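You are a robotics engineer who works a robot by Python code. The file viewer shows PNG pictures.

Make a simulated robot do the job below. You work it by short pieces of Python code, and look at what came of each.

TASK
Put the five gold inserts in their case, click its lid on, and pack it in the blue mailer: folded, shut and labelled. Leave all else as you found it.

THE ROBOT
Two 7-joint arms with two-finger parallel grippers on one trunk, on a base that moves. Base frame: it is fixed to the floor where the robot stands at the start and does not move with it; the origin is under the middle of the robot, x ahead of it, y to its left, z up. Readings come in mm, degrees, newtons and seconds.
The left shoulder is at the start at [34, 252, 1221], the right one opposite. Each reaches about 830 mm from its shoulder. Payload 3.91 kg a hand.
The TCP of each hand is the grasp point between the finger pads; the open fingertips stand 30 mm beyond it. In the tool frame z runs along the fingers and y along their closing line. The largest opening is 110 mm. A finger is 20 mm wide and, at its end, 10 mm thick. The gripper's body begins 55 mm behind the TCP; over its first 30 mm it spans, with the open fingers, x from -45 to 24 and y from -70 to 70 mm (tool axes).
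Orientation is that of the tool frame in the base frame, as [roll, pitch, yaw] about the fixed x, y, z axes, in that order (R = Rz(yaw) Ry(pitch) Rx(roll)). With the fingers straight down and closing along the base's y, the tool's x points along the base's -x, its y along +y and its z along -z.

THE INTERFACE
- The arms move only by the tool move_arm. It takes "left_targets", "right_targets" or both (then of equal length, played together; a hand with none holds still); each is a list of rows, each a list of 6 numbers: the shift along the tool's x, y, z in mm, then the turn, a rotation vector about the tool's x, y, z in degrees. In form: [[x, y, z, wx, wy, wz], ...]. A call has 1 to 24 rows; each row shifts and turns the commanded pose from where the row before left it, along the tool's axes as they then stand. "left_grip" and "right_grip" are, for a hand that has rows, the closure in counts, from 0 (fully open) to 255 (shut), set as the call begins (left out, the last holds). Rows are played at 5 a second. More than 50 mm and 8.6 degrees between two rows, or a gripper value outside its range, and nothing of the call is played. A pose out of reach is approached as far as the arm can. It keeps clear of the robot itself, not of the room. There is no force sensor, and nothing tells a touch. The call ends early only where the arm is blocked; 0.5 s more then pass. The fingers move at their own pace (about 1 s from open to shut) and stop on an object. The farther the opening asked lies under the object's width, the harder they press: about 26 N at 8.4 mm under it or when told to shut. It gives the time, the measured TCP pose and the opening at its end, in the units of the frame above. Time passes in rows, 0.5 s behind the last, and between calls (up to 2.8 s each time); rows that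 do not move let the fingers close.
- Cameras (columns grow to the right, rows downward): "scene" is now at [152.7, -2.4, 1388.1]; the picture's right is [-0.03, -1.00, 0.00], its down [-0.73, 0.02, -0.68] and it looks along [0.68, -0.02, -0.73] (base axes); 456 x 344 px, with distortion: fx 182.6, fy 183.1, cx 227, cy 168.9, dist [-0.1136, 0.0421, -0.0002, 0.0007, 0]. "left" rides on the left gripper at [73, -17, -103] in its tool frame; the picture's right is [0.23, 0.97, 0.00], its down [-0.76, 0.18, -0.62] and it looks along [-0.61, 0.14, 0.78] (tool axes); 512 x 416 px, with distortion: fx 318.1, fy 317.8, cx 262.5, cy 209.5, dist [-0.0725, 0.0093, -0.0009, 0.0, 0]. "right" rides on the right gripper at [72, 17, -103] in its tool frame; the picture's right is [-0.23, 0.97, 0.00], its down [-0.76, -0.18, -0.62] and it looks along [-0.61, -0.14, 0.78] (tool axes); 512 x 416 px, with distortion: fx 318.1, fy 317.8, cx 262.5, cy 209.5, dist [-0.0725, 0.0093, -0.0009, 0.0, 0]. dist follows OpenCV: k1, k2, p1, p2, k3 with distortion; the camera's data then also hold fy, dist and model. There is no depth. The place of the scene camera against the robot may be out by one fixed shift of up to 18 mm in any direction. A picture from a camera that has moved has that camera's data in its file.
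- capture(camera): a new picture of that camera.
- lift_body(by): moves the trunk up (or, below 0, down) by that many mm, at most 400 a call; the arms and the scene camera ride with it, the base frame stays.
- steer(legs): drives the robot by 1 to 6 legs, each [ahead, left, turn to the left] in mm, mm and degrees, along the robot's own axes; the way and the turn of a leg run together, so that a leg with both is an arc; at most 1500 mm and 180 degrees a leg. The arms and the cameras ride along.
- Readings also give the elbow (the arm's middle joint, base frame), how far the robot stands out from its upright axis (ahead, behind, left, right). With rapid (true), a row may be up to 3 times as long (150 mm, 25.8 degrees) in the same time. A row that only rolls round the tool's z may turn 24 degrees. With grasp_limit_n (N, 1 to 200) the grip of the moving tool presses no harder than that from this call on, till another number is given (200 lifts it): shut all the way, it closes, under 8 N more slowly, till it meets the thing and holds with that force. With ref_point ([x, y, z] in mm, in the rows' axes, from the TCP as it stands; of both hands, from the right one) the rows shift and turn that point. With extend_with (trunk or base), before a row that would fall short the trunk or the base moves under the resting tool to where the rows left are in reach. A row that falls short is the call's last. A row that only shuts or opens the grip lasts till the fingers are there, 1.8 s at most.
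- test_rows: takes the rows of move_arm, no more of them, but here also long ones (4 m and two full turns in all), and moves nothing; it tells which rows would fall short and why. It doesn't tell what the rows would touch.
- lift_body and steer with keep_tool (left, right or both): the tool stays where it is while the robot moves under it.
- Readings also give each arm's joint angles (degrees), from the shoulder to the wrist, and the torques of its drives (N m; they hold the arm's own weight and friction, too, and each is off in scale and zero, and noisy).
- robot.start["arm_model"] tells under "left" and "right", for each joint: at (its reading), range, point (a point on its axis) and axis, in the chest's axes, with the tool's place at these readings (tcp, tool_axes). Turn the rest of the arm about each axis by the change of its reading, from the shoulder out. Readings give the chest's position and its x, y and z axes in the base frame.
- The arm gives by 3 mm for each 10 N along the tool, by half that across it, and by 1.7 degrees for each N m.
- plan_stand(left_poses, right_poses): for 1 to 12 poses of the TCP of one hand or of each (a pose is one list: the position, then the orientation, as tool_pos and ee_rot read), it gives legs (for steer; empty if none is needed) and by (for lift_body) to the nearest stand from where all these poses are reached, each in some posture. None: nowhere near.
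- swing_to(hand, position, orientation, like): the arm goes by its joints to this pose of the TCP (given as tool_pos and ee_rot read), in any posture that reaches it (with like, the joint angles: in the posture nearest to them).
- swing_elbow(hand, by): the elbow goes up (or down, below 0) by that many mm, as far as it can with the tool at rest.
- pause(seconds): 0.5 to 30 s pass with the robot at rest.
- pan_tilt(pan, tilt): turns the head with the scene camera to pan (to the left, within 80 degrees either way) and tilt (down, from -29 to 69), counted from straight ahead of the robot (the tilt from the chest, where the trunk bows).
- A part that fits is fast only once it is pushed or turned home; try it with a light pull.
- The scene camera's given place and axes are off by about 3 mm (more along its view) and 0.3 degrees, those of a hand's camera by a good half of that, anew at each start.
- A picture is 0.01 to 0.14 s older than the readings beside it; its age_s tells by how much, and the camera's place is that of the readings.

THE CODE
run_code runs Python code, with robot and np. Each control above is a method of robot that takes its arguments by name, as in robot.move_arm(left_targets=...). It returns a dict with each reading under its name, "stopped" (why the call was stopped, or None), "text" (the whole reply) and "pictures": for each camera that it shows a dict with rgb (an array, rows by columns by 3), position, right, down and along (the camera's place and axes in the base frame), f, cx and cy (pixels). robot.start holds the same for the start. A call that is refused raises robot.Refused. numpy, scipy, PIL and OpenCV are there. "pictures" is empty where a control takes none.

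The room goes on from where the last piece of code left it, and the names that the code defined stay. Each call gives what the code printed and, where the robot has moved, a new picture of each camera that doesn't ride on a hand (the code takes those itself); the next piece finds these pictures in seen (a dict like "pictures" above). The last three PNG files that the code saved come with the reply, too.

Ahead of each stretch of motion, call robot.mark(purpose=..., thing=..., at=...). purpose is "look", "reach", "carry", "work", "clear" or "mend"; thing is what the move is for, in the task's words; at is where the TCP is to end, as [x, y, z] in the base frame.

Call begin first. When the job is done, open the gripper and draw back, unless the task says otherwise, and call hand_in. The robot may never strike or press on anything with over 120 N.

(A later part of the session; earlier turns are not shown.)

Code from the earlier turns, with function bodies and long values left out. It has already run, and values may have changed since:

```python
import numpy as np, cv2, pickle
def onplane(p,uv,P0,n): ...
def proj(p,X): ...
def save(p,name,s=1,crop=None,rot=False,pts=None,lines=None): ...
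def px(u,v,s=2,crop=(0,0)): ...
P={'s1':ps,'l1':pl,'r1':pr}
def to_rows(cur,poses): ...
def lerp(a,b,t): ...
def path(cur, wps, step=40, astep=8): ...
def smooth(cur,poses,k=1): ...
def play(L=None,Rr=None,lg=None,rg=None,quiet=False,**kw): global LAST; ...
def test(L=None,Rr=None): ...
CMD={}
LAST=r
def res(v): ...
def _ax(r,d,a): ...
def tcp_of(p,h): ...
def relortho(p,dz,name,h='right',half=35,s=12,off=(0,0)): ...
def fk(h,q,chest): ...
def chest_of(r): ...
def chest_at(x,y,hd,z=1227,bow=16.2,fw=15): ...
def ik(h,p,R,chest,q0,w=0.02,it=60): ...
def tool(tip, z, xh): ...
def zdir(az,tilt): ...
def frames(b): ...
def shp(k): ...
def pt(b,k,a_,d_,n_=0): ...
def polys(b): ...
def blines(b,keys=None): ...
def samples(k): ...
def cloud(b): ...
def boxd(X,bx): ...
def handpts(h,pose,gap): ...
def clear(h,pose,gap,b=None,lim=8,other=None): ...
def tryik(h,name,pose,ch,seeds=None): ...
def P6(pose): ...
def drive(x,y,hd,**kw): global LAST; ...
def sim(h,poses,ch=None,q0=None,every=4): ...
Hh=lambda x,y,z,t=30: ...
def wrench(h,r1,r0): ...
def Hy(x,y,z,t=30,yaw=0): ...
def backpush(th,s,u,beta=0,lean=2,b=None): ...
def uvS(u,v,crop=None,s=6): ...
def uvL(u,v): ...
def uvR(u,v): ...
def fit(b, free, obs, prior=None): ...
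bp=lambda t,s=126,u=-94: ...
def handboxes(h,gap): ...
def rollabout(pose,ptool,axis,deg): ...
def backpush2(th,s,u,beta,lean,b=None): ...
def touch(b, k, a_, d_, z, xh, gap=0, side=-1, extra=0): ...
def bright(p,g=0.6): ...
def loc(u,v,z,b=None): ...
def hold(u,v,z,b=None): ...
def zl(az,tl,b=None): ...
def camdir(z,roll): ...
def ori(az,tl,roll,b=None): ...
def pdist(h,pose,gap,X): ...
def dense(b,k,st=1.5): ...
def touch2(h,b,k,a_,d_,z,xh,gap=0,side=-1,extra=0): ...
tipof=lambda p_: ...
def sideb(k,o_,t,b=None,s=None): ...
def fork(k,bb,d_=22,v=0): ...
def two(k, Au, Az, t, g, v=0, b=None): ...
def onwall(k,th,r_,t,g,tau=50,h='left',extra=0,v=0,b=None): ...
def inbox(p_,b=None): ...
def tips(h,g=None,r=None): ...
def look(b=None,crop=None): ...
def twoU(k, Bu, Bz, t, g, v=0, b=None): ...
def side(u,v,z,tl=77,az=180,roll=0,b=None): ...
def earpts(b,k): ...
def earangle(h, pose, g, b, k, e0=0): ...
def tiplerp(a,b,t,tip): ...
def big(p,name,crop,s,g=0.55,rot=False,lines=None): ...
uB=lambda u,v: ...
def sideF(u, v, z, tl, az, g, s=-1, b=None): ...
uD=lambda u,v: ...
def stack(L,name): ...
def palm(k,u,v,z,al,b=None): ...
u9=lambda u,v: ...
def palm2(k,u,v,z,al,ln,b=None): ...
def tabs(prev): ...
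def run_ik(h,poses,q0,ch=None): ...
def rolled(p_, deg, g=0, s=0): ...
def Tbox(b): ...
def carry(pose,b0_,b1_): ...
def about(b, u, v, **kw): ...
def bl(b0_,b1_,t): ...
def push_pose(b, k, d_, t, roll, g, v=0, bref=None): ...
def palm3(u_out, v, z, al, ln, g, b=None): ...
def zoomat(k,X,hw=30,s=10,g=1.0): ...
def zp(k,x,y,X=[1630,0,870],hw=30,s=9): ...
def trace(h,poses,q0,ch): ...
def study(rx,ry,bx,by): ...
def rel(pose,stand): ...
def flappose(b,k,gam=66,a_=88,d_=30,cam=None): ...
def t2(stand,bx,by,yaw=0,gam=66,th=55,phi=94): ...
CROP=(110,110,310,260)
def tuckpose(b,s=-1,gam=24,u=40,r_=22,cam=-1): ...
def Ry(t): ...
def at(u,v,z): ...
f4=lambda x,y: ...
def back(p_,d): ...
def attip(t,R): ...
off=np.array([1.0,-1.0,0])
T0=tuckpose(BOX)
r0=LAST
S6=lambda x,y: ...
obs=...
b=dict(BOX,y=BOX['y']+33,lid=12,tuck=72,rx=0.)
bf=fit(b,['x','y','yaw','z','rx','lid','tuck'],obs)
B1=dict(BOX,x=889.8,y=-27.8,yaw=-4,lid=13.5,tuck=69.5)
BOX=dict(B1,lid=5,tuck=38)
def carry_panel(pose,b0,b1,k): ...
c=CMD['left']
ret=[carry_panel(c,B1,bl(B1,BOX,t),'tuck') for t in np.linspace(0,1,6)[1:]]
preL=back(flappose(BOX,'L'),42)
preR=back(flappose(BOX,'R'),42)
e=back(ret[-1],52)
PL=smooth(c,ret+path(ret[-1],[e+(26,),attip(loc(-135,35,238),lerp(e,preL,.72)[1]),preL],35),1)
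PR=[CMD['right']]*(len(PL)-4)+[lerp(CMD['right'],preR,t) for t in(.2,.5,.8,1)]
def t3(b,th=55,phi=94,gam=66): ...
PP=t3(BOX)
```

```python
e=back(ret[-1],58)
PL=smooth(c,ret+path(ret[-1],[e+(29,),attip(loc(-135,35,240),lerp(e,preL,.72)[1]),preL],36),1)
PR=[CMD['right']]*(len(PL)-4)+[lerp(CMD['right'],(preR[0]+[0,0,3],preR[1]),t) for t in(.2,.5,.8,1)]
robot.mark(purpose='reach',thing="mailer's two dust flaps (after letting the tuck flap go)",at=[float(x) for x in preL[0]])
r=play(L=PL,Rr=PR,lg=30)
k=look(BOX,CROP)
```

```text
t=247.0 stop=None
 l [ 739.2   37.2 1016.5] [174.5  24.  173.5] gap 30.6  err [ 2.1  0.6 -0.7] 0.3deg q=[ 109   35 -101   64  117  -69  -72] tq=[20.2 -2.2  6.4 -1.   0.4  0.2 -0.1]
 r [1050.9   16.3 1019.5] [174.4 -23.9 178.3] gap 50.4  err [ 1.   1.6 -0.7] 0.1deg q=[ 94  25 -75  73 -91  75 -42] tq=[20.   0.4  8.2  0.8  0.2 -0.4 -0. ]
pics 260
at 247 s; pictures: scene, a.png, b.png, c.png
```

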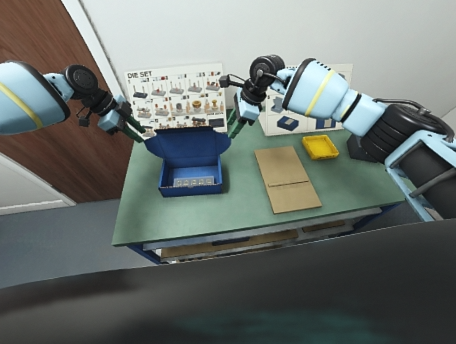

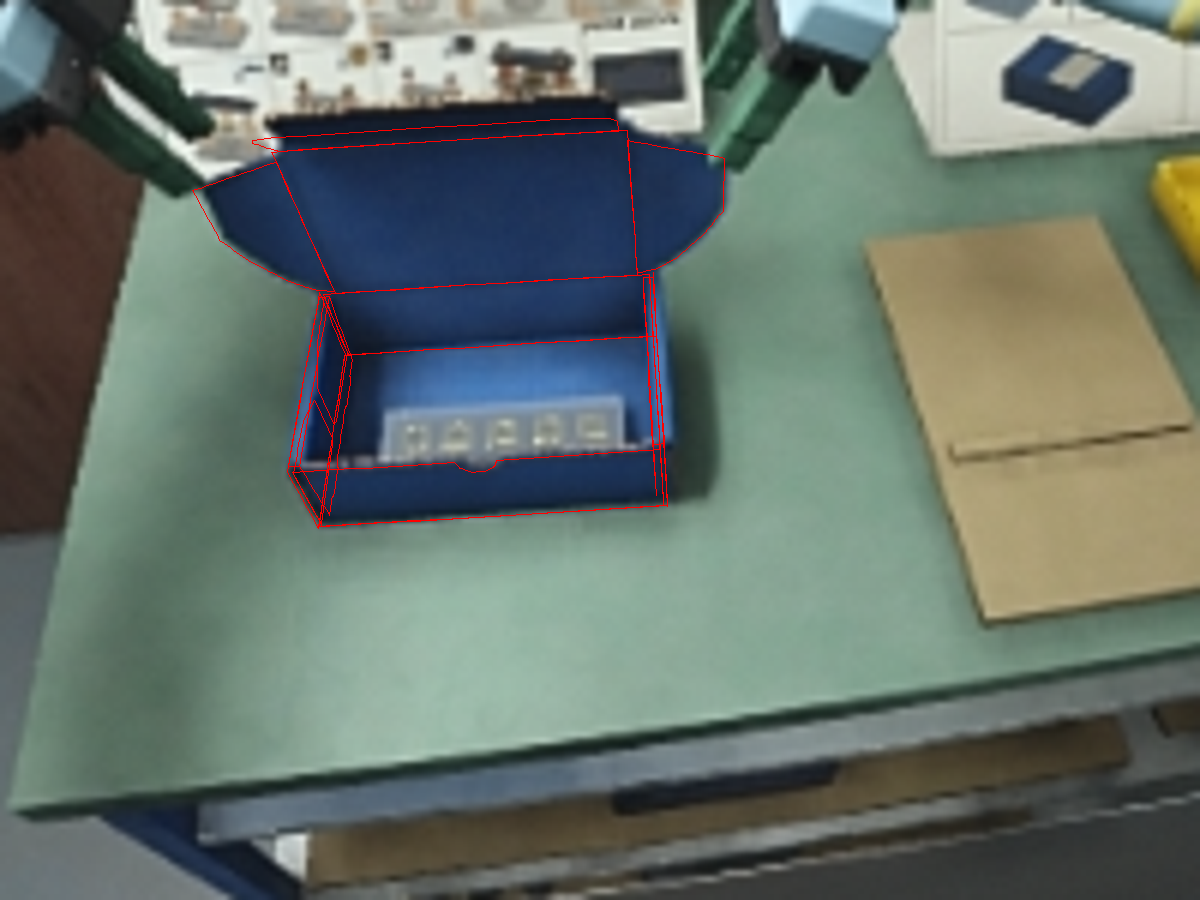

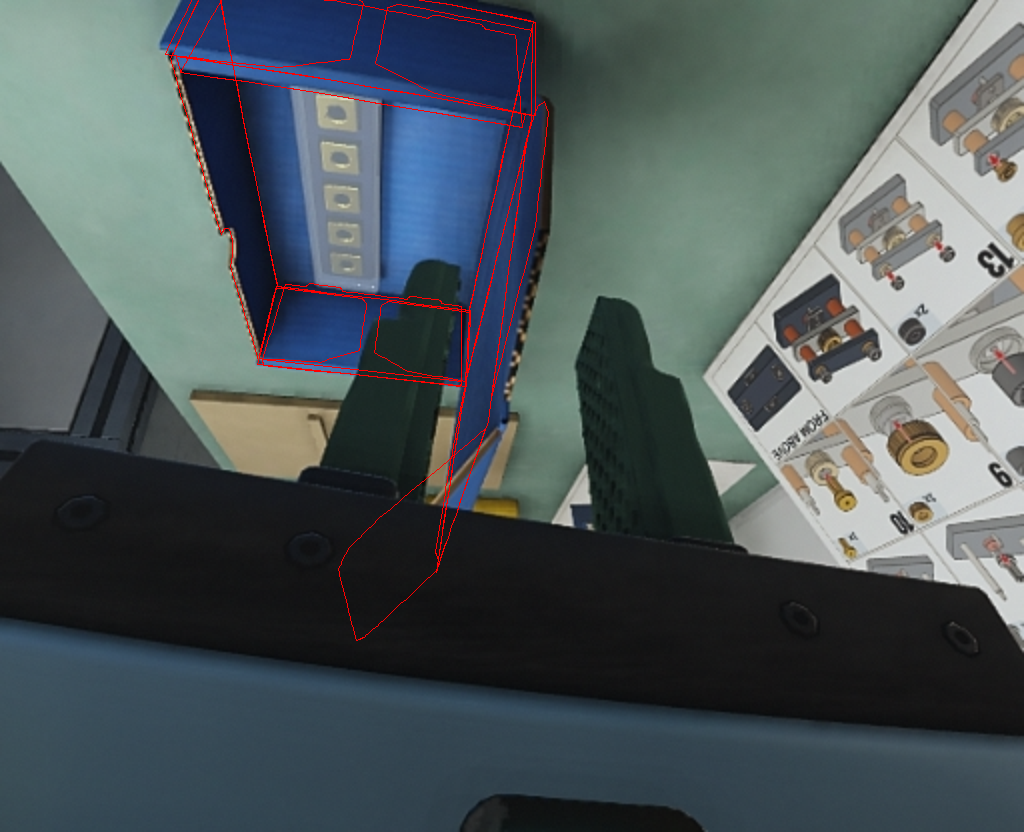

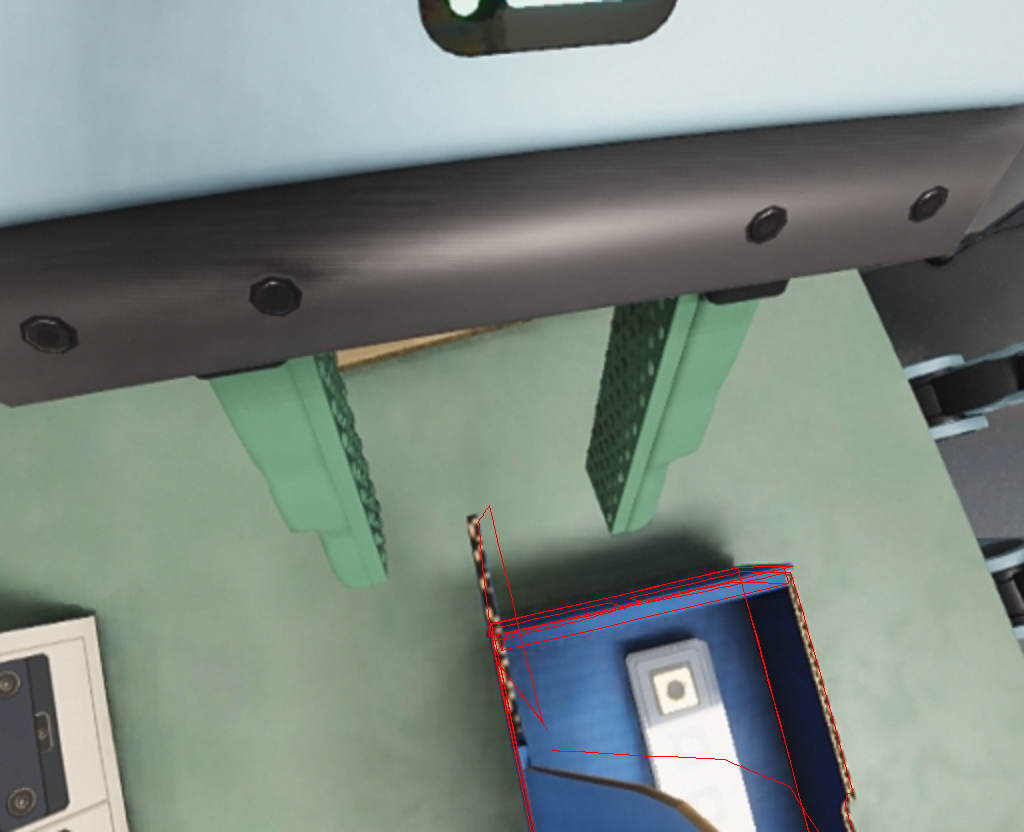

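```python
big(P['l260'],'a.png',(70,0,300,265),4,g=0.6)
p=P['r260']; big(p,'b.png',(80,0,290,170),5,g=0.7,rot=True)
big(P['s260'],'c.png',(135,115,245,215),11,g=0.7)
```

```text
at 247 s; pictures: a.png, b.png, c.png
```

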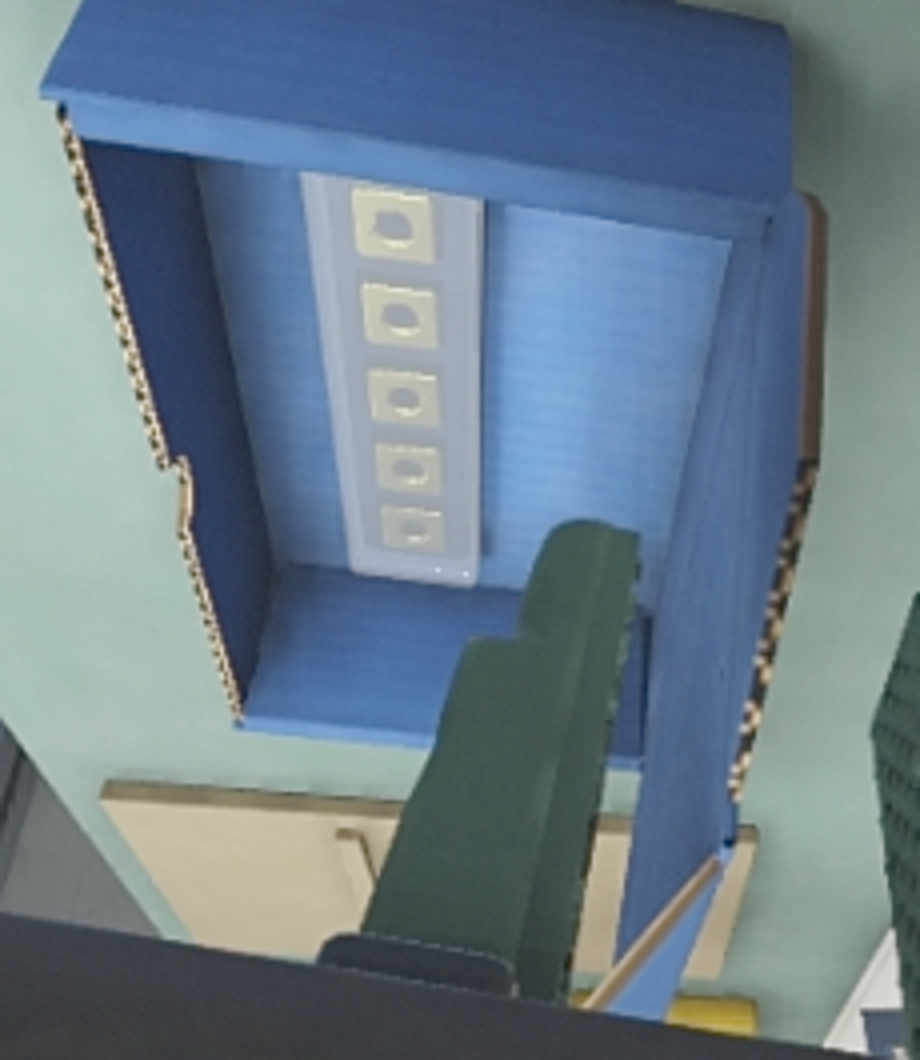

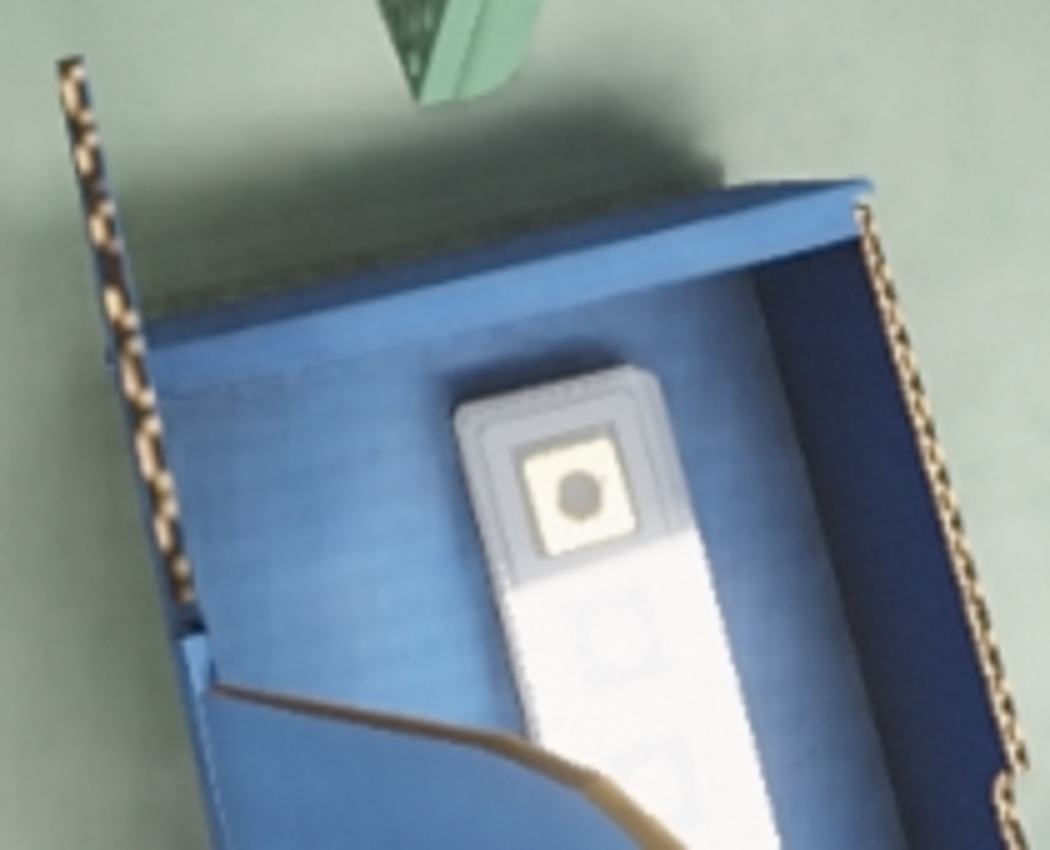

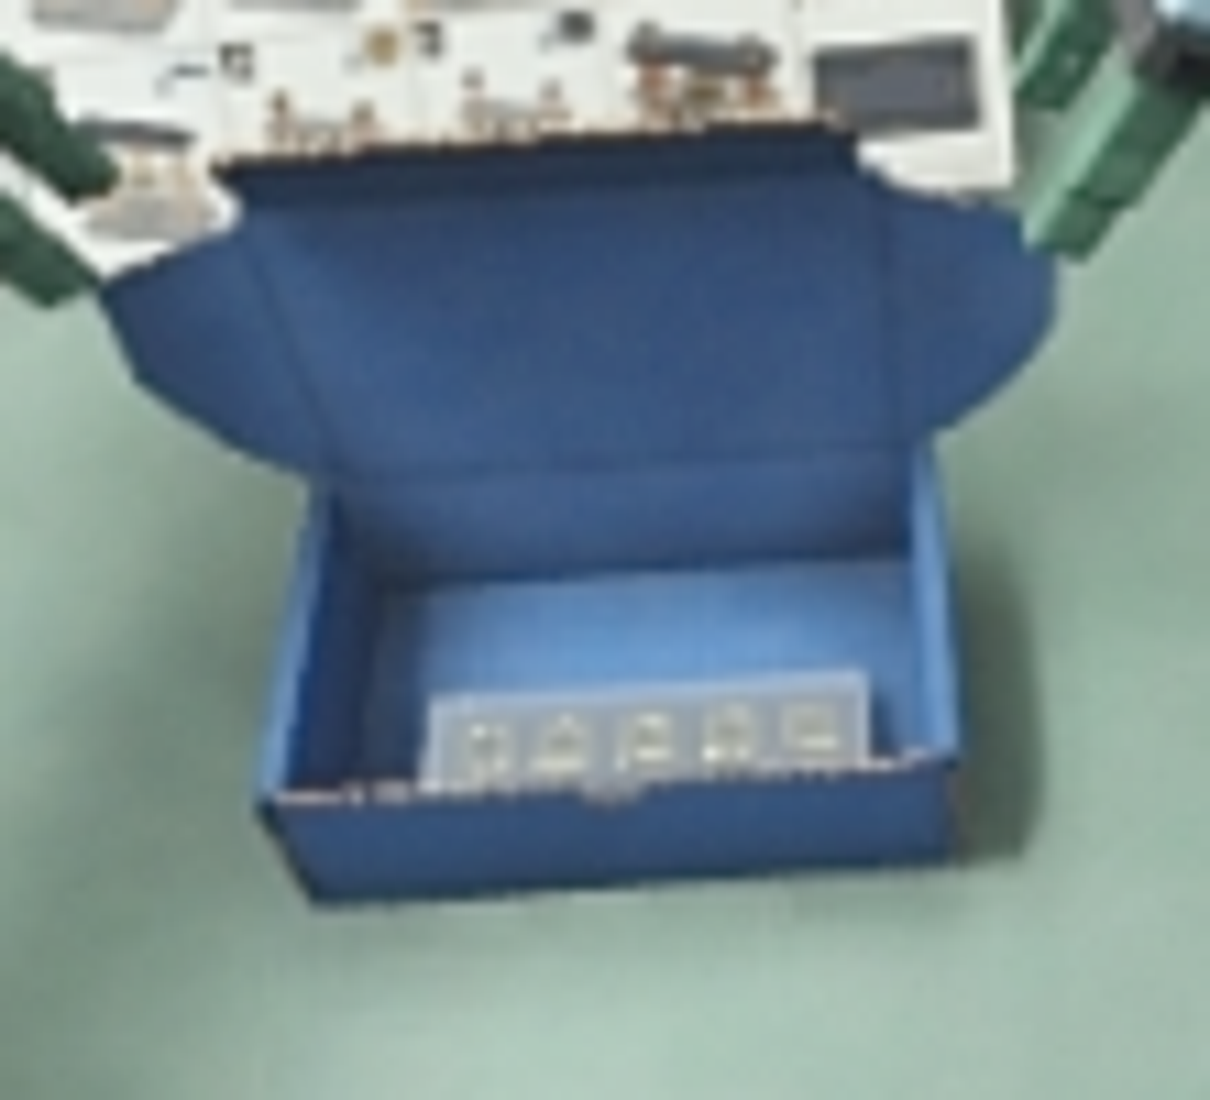

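```python
fa=lambda x,y:px(x,y,4,(70,0))
fb=lambda x,y:px(1050-x,850-y,5,(80,0))
obs=[('l260','dustL',104,54,fa(807,460)),('l260','dustL',58,54,fa(818,205)),('l260','dustL',122,0,fa(734,802)),('l260','tuck',-93,0,fa(717,864)),('l260','front',-12,62,fa(164,464)),('l260','front',105.2,62,fa(238,722)),('l260','front',-105.2,62,fa(63,108)),
('l260','sL',64,6.5,fa(766,238)),('l260','base',100,-66,fa(278,566)),
('r260','dustR',104,54,fb(71,58)),('r260','dustR',122,0,fb(184,598)),('r260','tuck',93,0,fb(212,688)),('r260','tuck',93,42,fb(505,741)),('r260','tuck',89,53,fb(595,783)),('r260','front',105.2,62,fb(863,204)),('r260','front',12,62,fb(1021,766))]
bf=fit(dict(BOX,lid=3,tuck=33),['x','y','yaw','lid','tuck','front'],obs)
bg=fit(dict(BOX,lid=3,tuck=33),['x','y','yaw','lid','tuck','front','back','z','dustL','dustR'],obs)
for o in obs:
    p=P[o[0]]; print(o[:4],(proj(p,[pt(bf,o[1],o[2],o[3])])[0]-o[4]).round(1))
# points in the lid plane, seen from the scene camera
fs=lambda x,y:px(x,y,11,(135,115)); o_,a_,d_,n_=frames(bf)['lid']
for nm,q in dict(cLtop=(247,222),cLbot=(335,478),cRtop=(880,182),cRbot=(895,442),dL=(100,292),dL2=(137,378),dR2=(1057,315)).items():
    X=onplane(P['s260'],fs(*q),o_,n_); print(nm,round((X-o_)@a_,1),round((X-o_)@d_,1))
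```

```text
{'x': '888.6±1.4', 'y': '-27.9±1.6', 'yaw': '-3.4±0.2', 'lid': '2.4±0.6', 'tuck': '24.6±1.5', 'front': '89.5±1.4'} res [ 1.2  2.2  1.4  1.8  1.1  0.5  2.2  1.6  1.1  0.3  1.2  4.2  1.8 12.8  1.9  3.6]
{'x': '888.6±1.3', 'y': '-27.2±1.4', 'yaw': '-3.7±0.3', 'lid': '2.0±3.4', 'tuck': '25.0±1.9', 'front': '89.0±1.2', 'back': '90.3±2.4', 'z': '-1.7±2.6', 'dustL': '1.8±1.2', 'dustR': '-0.0±1.1'} res [ 0.5  2.1  0.8  2.6  0.8  0.4  1.4  1.6  1.2  0.3  1.2  4.5  1.5 12.5  1.4  3.2]
('l260', 'dustL', 104, 54) [ 2.4 -0.4]
('l260', 'dustL', 58, 54) [2.2 3. ]
('l260', 'dustL', 122, 0) [-0.4 -1.2]
('l260', 'tuck', -93, 0) [ 1.8 -1.8]
('l260', 'front', -12, 62) [-1.4  0.8]
('l260', 'front', 105.2, 62) [ 0.2 -0.3]
('l260', 'front', -105.2, 62) [-3.   1.1]
('l260', 'sL', 64, 6.5) [-1.5  2.3]
('l260', 'base', 100, -66) [-0.1 -1.7]
('r260', 'dustR', 104, 54) [ 1.6 -0.7]
('r260', 'dustR', 122, 0) [-0.1 -2.5]
('r260', 'tuck', 93, 0) [1.9 0.5]
('r260', 'tuck', 93, 42) [-1.2 -8.5]
('r260', 'tuck', 89, 53) [-10.1 -21.1]
('r260', 'front', 105.2, 62) [-0.5  0.1]
('r260', 'front', 12, 62) [-1.3  2. ]
cLtop -90.5 125.6
cLbot -96.0 4.2
cRtop 100.8 124.4
cRbot 99.9 2.9
dL -144.3 101.3
dL2 -146.3 61.5
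dR2 155.8 61.7
at 247 s; pictures: none, as the robot has not moved
```

```python
BOX=dict(BOX,x=888.8,y=-27.6,yaw=-3.55,lid=2.4,tuck=26,front=89.5)
def FPL(b): return flappose(b,'L',65,94,32)
def FPR(b): return flappose(b,'R',66,88,30)
for phi,th in [(0,2.4),(30,2.4),(60,2.4),(94,2.4),(94,25),(94,45),(94,55)]:
    bb=dict(BOX,dustL=phi,dustR=phi,lid=th); pl,pr=FPL(bb),FPR(bb)
    print(phi,th,clear('left',pl,3,bb,20,other=('right',pr,3)),clear('right',pr,3,bb,20))
bs=[dict(BOX,dustL=t,dustR=t) for t in np.linspace(0,95,10)]+[dict(BOX,dustL=95,dustR=95,lid=t) for t in np.linspace(2.4,56,12)[1:]]
test(L=[FPL(b) for b in bs],Rr=[FPR(b) for b in bs]);
print(inbox(tipof(CMD['left'])),inbox(tipof(FPL(BOX))),inbox(tipof(CMD['right'])),inbox(tipof(FPR(BOX))))
```

```text
0 2.4 ['dustL:tip- 1'] ['dustR:tip- 1']
30 2.4 ['dustL:tip+ 1'] ['dustR:fing- 1']
60 2.4 ['tuck:motor 17', 'dustL:tip- 1'] ['dustR:fing- 1']
94 2.4 ['tuck:motor 8', 'dustL:tip+ 1', 'OTHER:body 36'] ['tuck:body 14', 'dustR:fing- 1']
94 25 ['tuck:motor 8', 'dustL:tip- 1', 'OTHER:body 36'] ['tuck:body 14', 'dustR:tip+ 1']
94 45 ['tuck:motor 8', 'dustL:tip+ 1', 'OTHER:body 36'] ['tuck:body 14', 'dustR:tip- 1']
94 55 ['tuck:motor 8', 'dustL:tip+ 1', 'oL:tip+ 17', 'sL:tip+ 17', 'iL:tip+ 17', 'OTHER:body 36', 'BENCH:cam 16'] ['tuck:body 14', 'dustR:fing+ 1', 'oR:tip+ 15', 'sR:tip+ 15', 'iR:tip+ 15']
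every row is in reach
[-143.1   57.   188.9] [-129.5   63.1  156.9] [146.   54.7 191.9] [127.5  63.3 150.9]
at 247 s; pictures: scene
```

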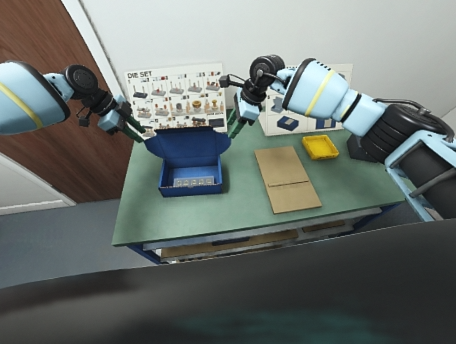

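```python
PL=[back(FPL(BOX),d) for d in(24,10,0)]; PR=[back(FPR(BOX),d) for d in(28,12,0)]
robot.mark(purpose='reach',thing="mailer's two dust flaps",at=[float(x) for x in PR[-1][0]])
r=play(L=PL,Rr=PR,lg=22,rg=26)
k=look(BOX,CROP)
```

```text
t=248.7 stop=None
 l [751.8  43.4 984.7] [177.2  25.1 175.2] gap 21.6  err [ 1.1  0.4 -0.4] 0.2deg q=[ 104   31 -100   58  118  -69  -74] tq=[22.1 -0.6  5.9  0.4  0.2  0.3 -0.2]
 r [1033.2   26.8  978.6] [177.2 -24.2 177.6] gap 25.5  err [ 1.1  1.  -0.7] 0.3deg q=[ 92  20 -76  64 -90  73 -47] tq=[20.3  0.7  7.9  1.4  0.3 -0.3 -0. ]
pics 263
at 249 s; pictures: scene, a.png, b.png, c.png
```

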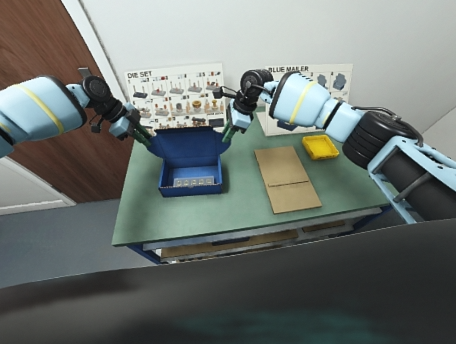

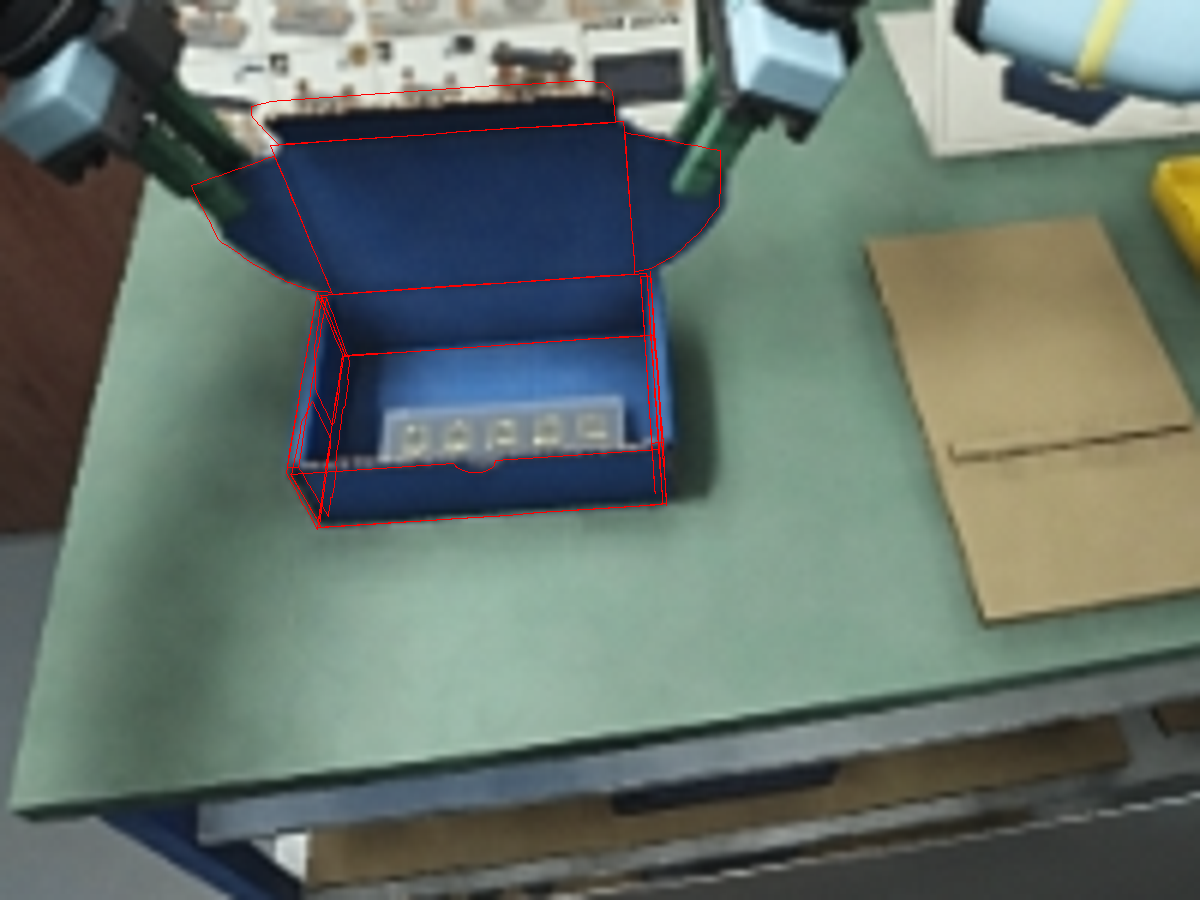

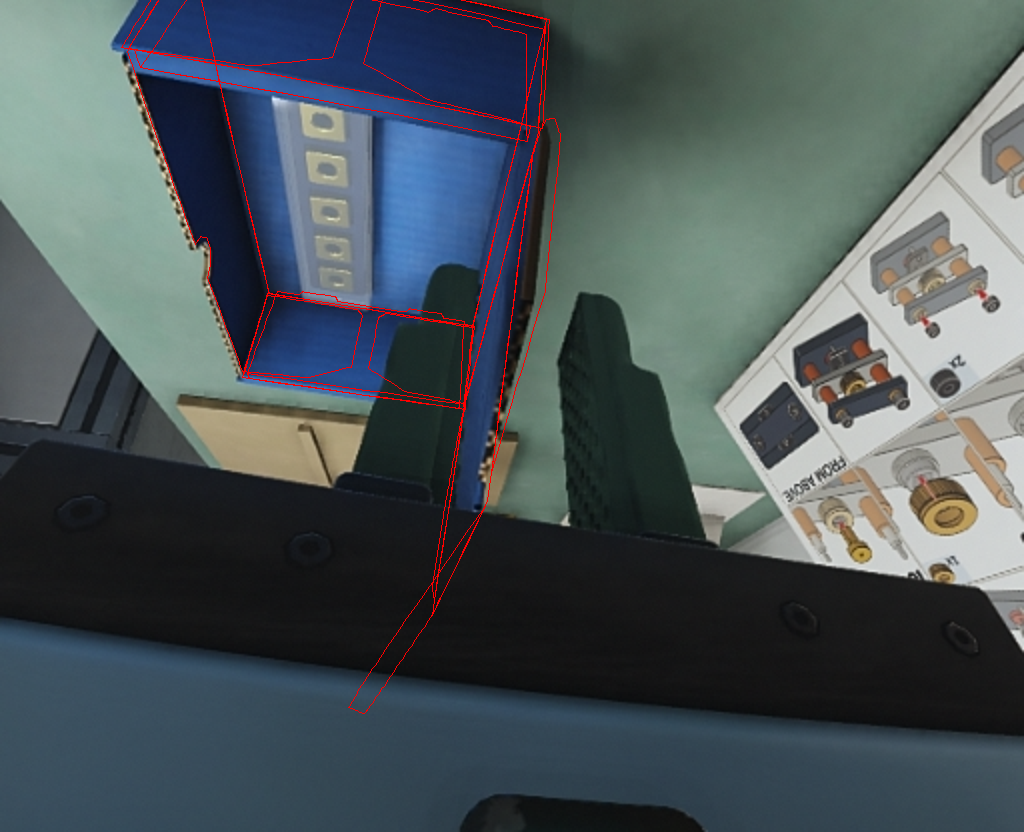

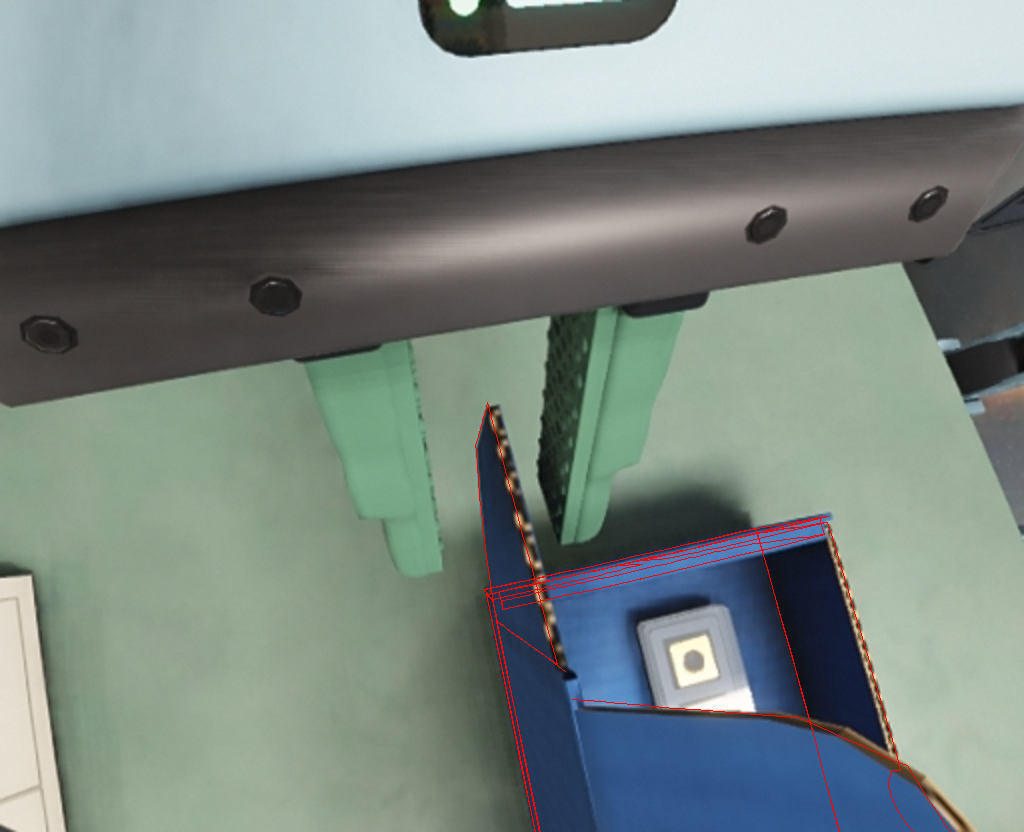

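```python
BOX=dict(BOX,y=-28.3,yaw=-3.3)
eL=np.array([-0.8,-0.3,0.]); eR=np.array([-0.8,-0.6,0.])
def two_flaps(bs): return [(FPL(b)[0]+eL,FPL(b)[1]) for b in bs],[(FPR(b)[0]+eR,FPR(b)[1]) for b in bs]
bs=[dict(BOX,dustL=t,dustR=t) for t in [4]+list(np.linspace(11,95,11))]
PL,PR=two_flaps(bs)
robot.mark(purpose='work',thing="mailer's two dust flaps (fold them in)",at=[float(x) for x in PR[-1][0]])
a_,b_=two_flaps([BOX]); r0=play(L=a_*2,Rr=b_*2,lg=0,rg=0,grasp_limit_n=18,quiet=True); print(r0['left_finger_gap'],r0['right_finger_gap'])
r=play(L=PL,Rr=PR); BOX=bs[-1]
print(wrench('left',r,r0),wrench('right',r,r0))
k=look(BOX,CROP)
```

```text
2.6 3.0
t=252.5 stop=None
 l [794.8  -4.8 984.5] [-179.6   27.5  -88.6] gap 2.2  err [-0.8  1.   1.3] 0.5deg q=[ 119   30 -121   98   69  -56   79] tq=[19.  -1.5  6.6 -1.9 -0.6 -0.1  0. ]
 r [983.5 -11.5 977. ] [-179.7  -26.2   81.6] gap 2.5  err [ 0.7  2.7 -0.5] 0.2deg q=[  90   12  -81   84 -132   88   78] tq=[17.4  1.   7.4  0.4 -0.5  0.4  0.1]
[ 1.6 -5.9  2.8] [-3.7 -2.1  1.3]
pics 266
at 253 s; pictures: scene, a.png, b.png, c.png
```

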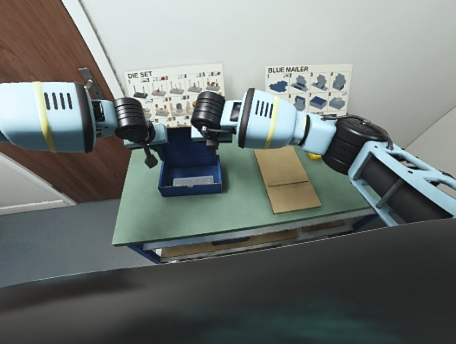

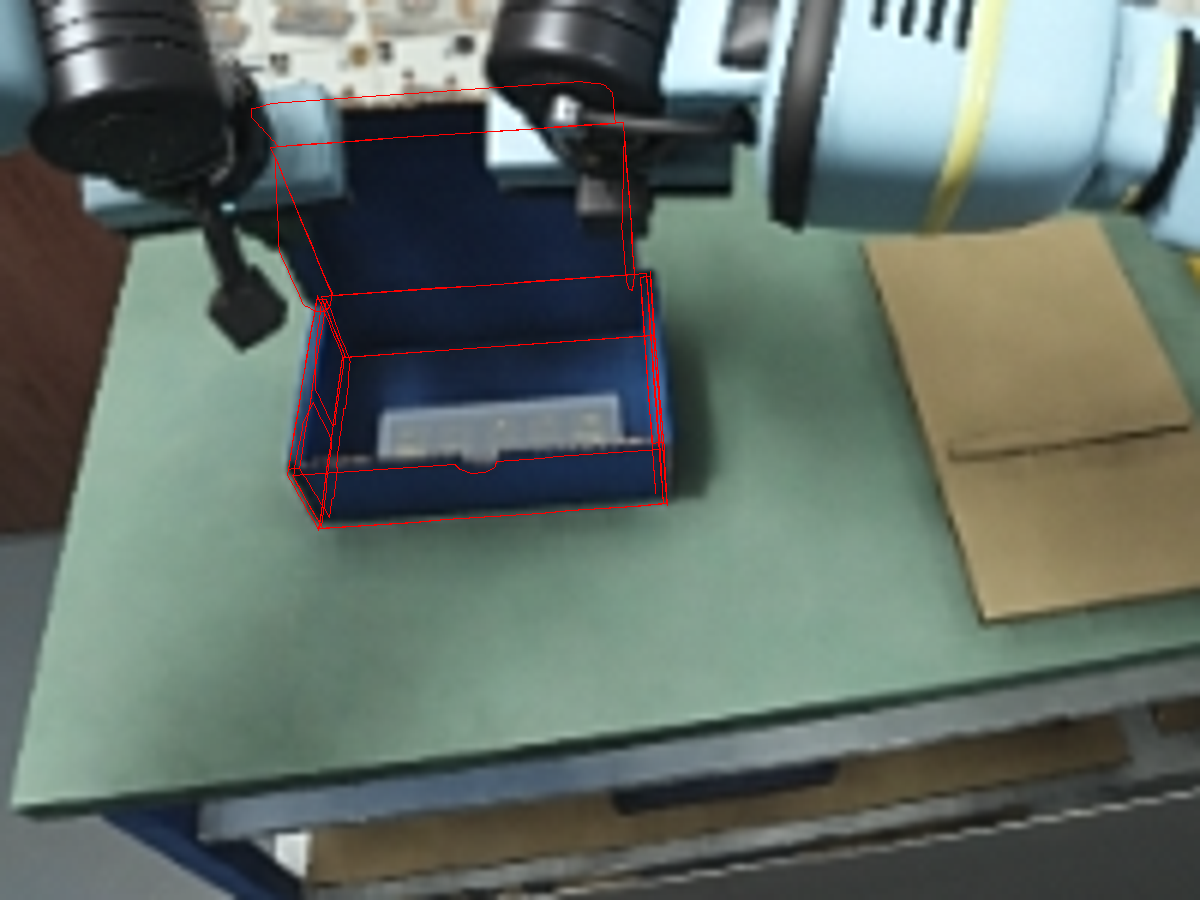

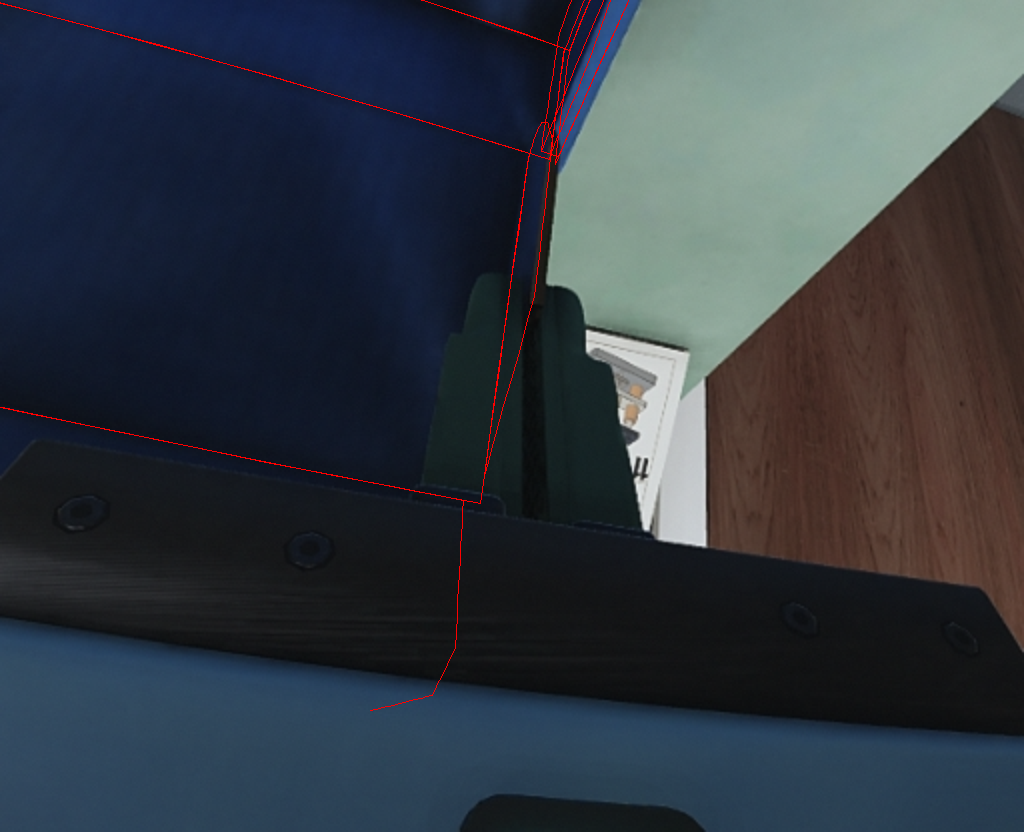

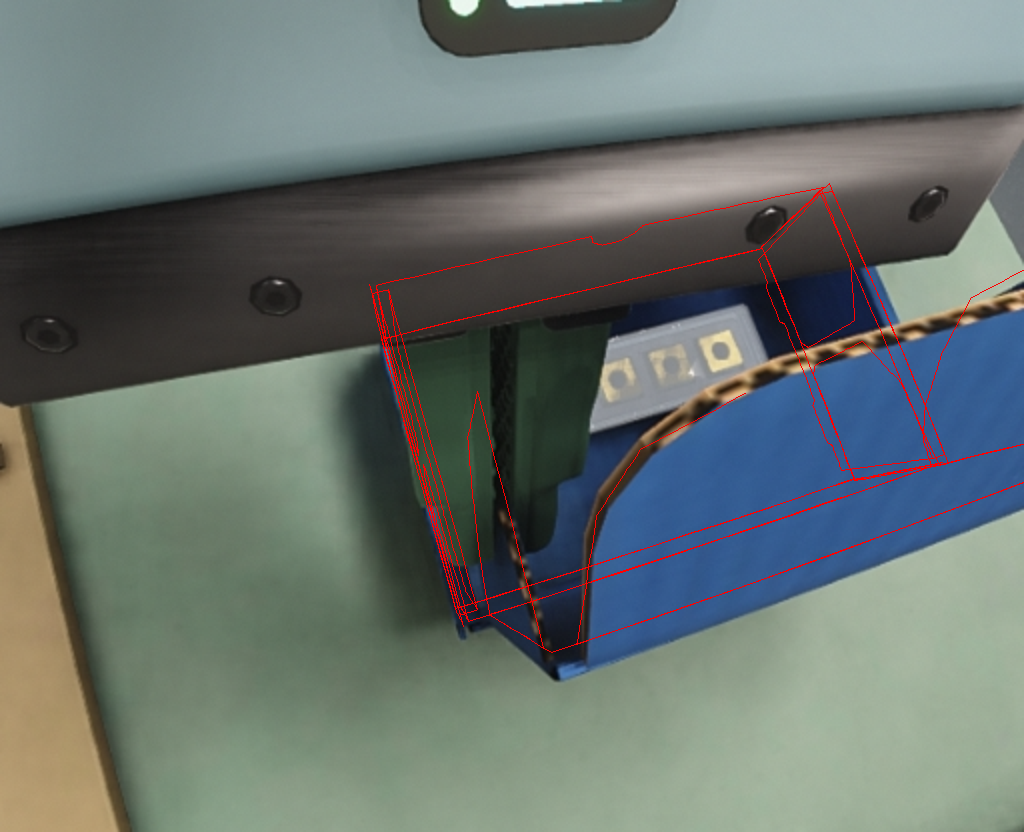

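```python
Bh=dict(BOX,y=BOX['y']+1.5)
ths=[7,14,20,25,30,35,41,47,52,56]
PL=[carry_panel(CMD['left'],Bh,dict(Bh,lid=t),'lid') for t in ths]; PR=[carry_panel(CMD['right'],Bh,dict(Bh,lid=t),'lid') for t in ths]
t=robot.test_rows(left_targets=to_rows(CMD['left'],PL),right_targets=to_rows(CMD['right'],PR)); print(t['text'])
if 'every row' in t['text']:
    robot.mark(purpose='work',thing="mailer's lid (lower it so the dust flaps go inside)",at=[float(x) for x in PR[-1][0]])
    r0=LAST; r=play(L=PL,Rr=PR); BOX=dict(Bh,lid=56,y=Bh['y']+1)
    print(wrench('left',r,r0),wrench('right',r,r0))
    k=look(BOX,CROP)
```

```text
every row is in reach
t=255.0 stop=None
 l [791.  -78.7 891.7] [-155.2   80.3  -66.3] gap 2.2  err [-0.2  2.  -1.7] 0.4deg q=[  87   34 -126  110  -28  -87  128] tq=[14.8  0.3  5.1  1.8 -0.5 -0.8  0. ]
 r [978.6 -84.3 891.6] [-156.9  -79.9   61.5] gap 2.0  err [-0.1  1.2 -0.4] 0.9deg q=[ 103  -10 -146   96 -164   99  153] tq=[12.2  1.6  4.  -0.9  0.5  0.2  0.1]
[ 3.3 15.7 -3.8] [-3.8 -1.5  4.2]
pics 269
at 255 s; pictures: scene, a.png, b.png, c.png
```

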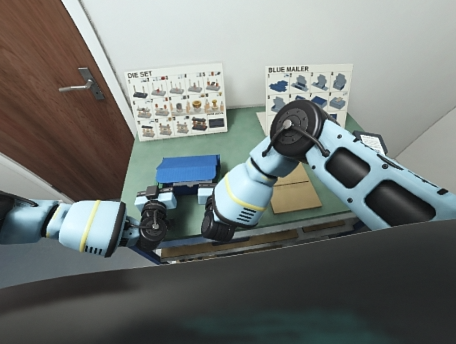

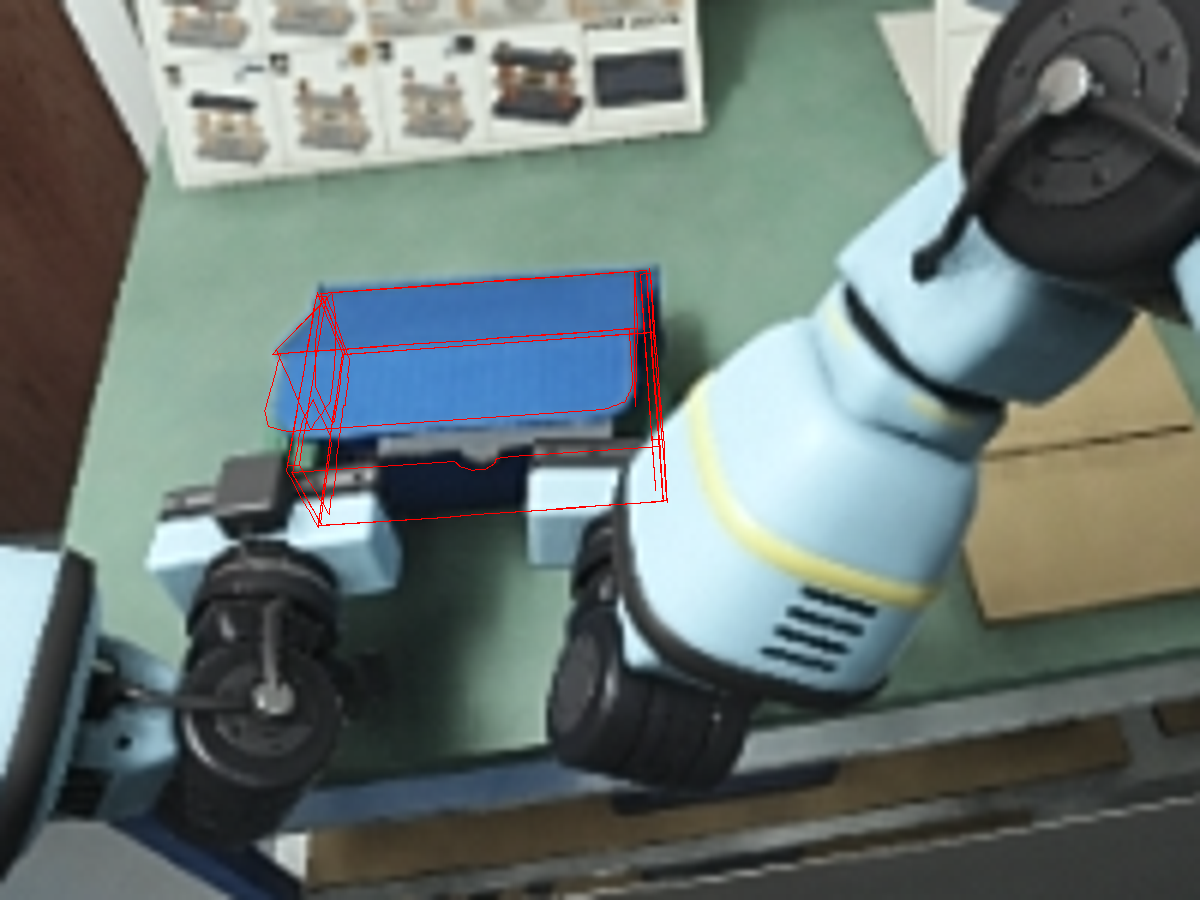

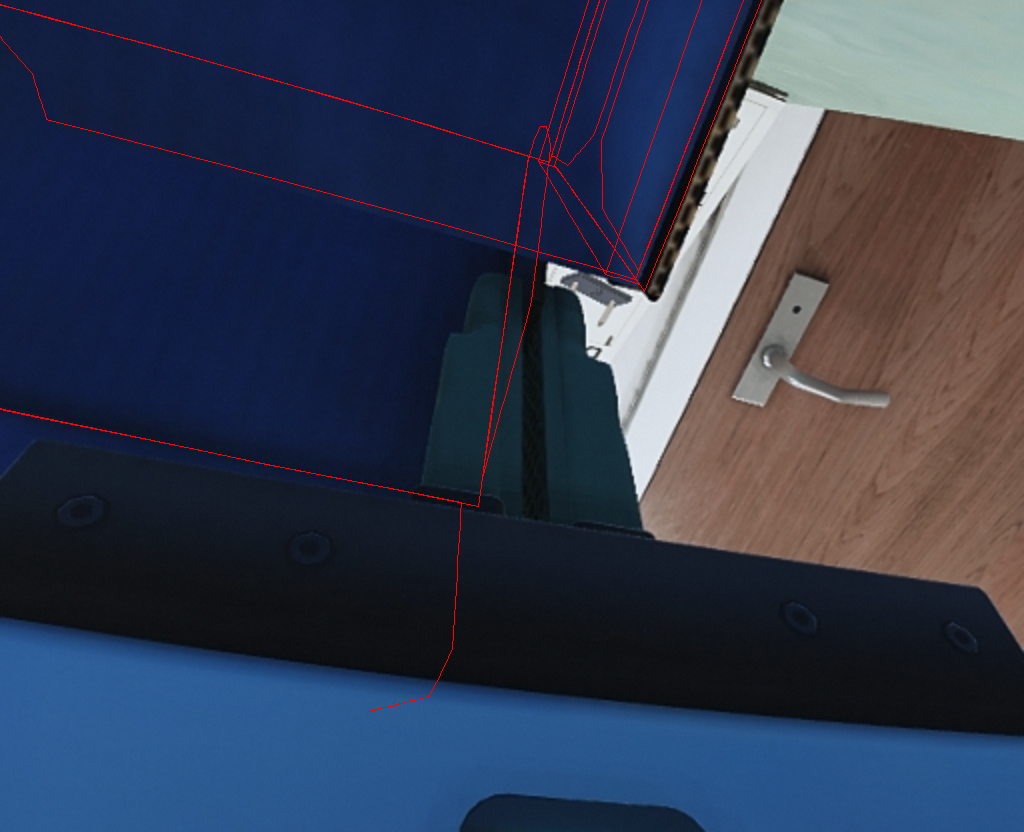

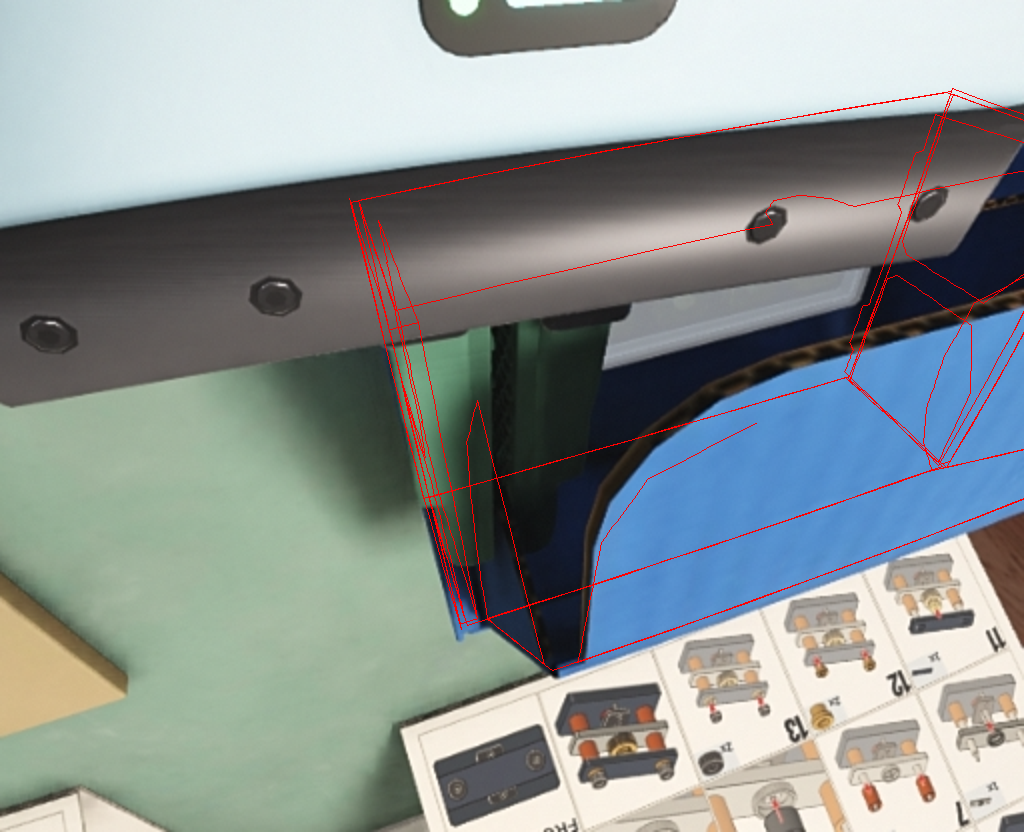

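```python
big(P['r269'],'a.png',(0,40,330,280),4,g=0.55,rot=True)
big(P['s269'],'b.png',(145,145,235,205),13,g=0.7)
big(P['l269'],'c.png',(150,0,420,260),4,g=0.45)
```

```text
at 255 s; pictures: a.png, b.png, c.png
```

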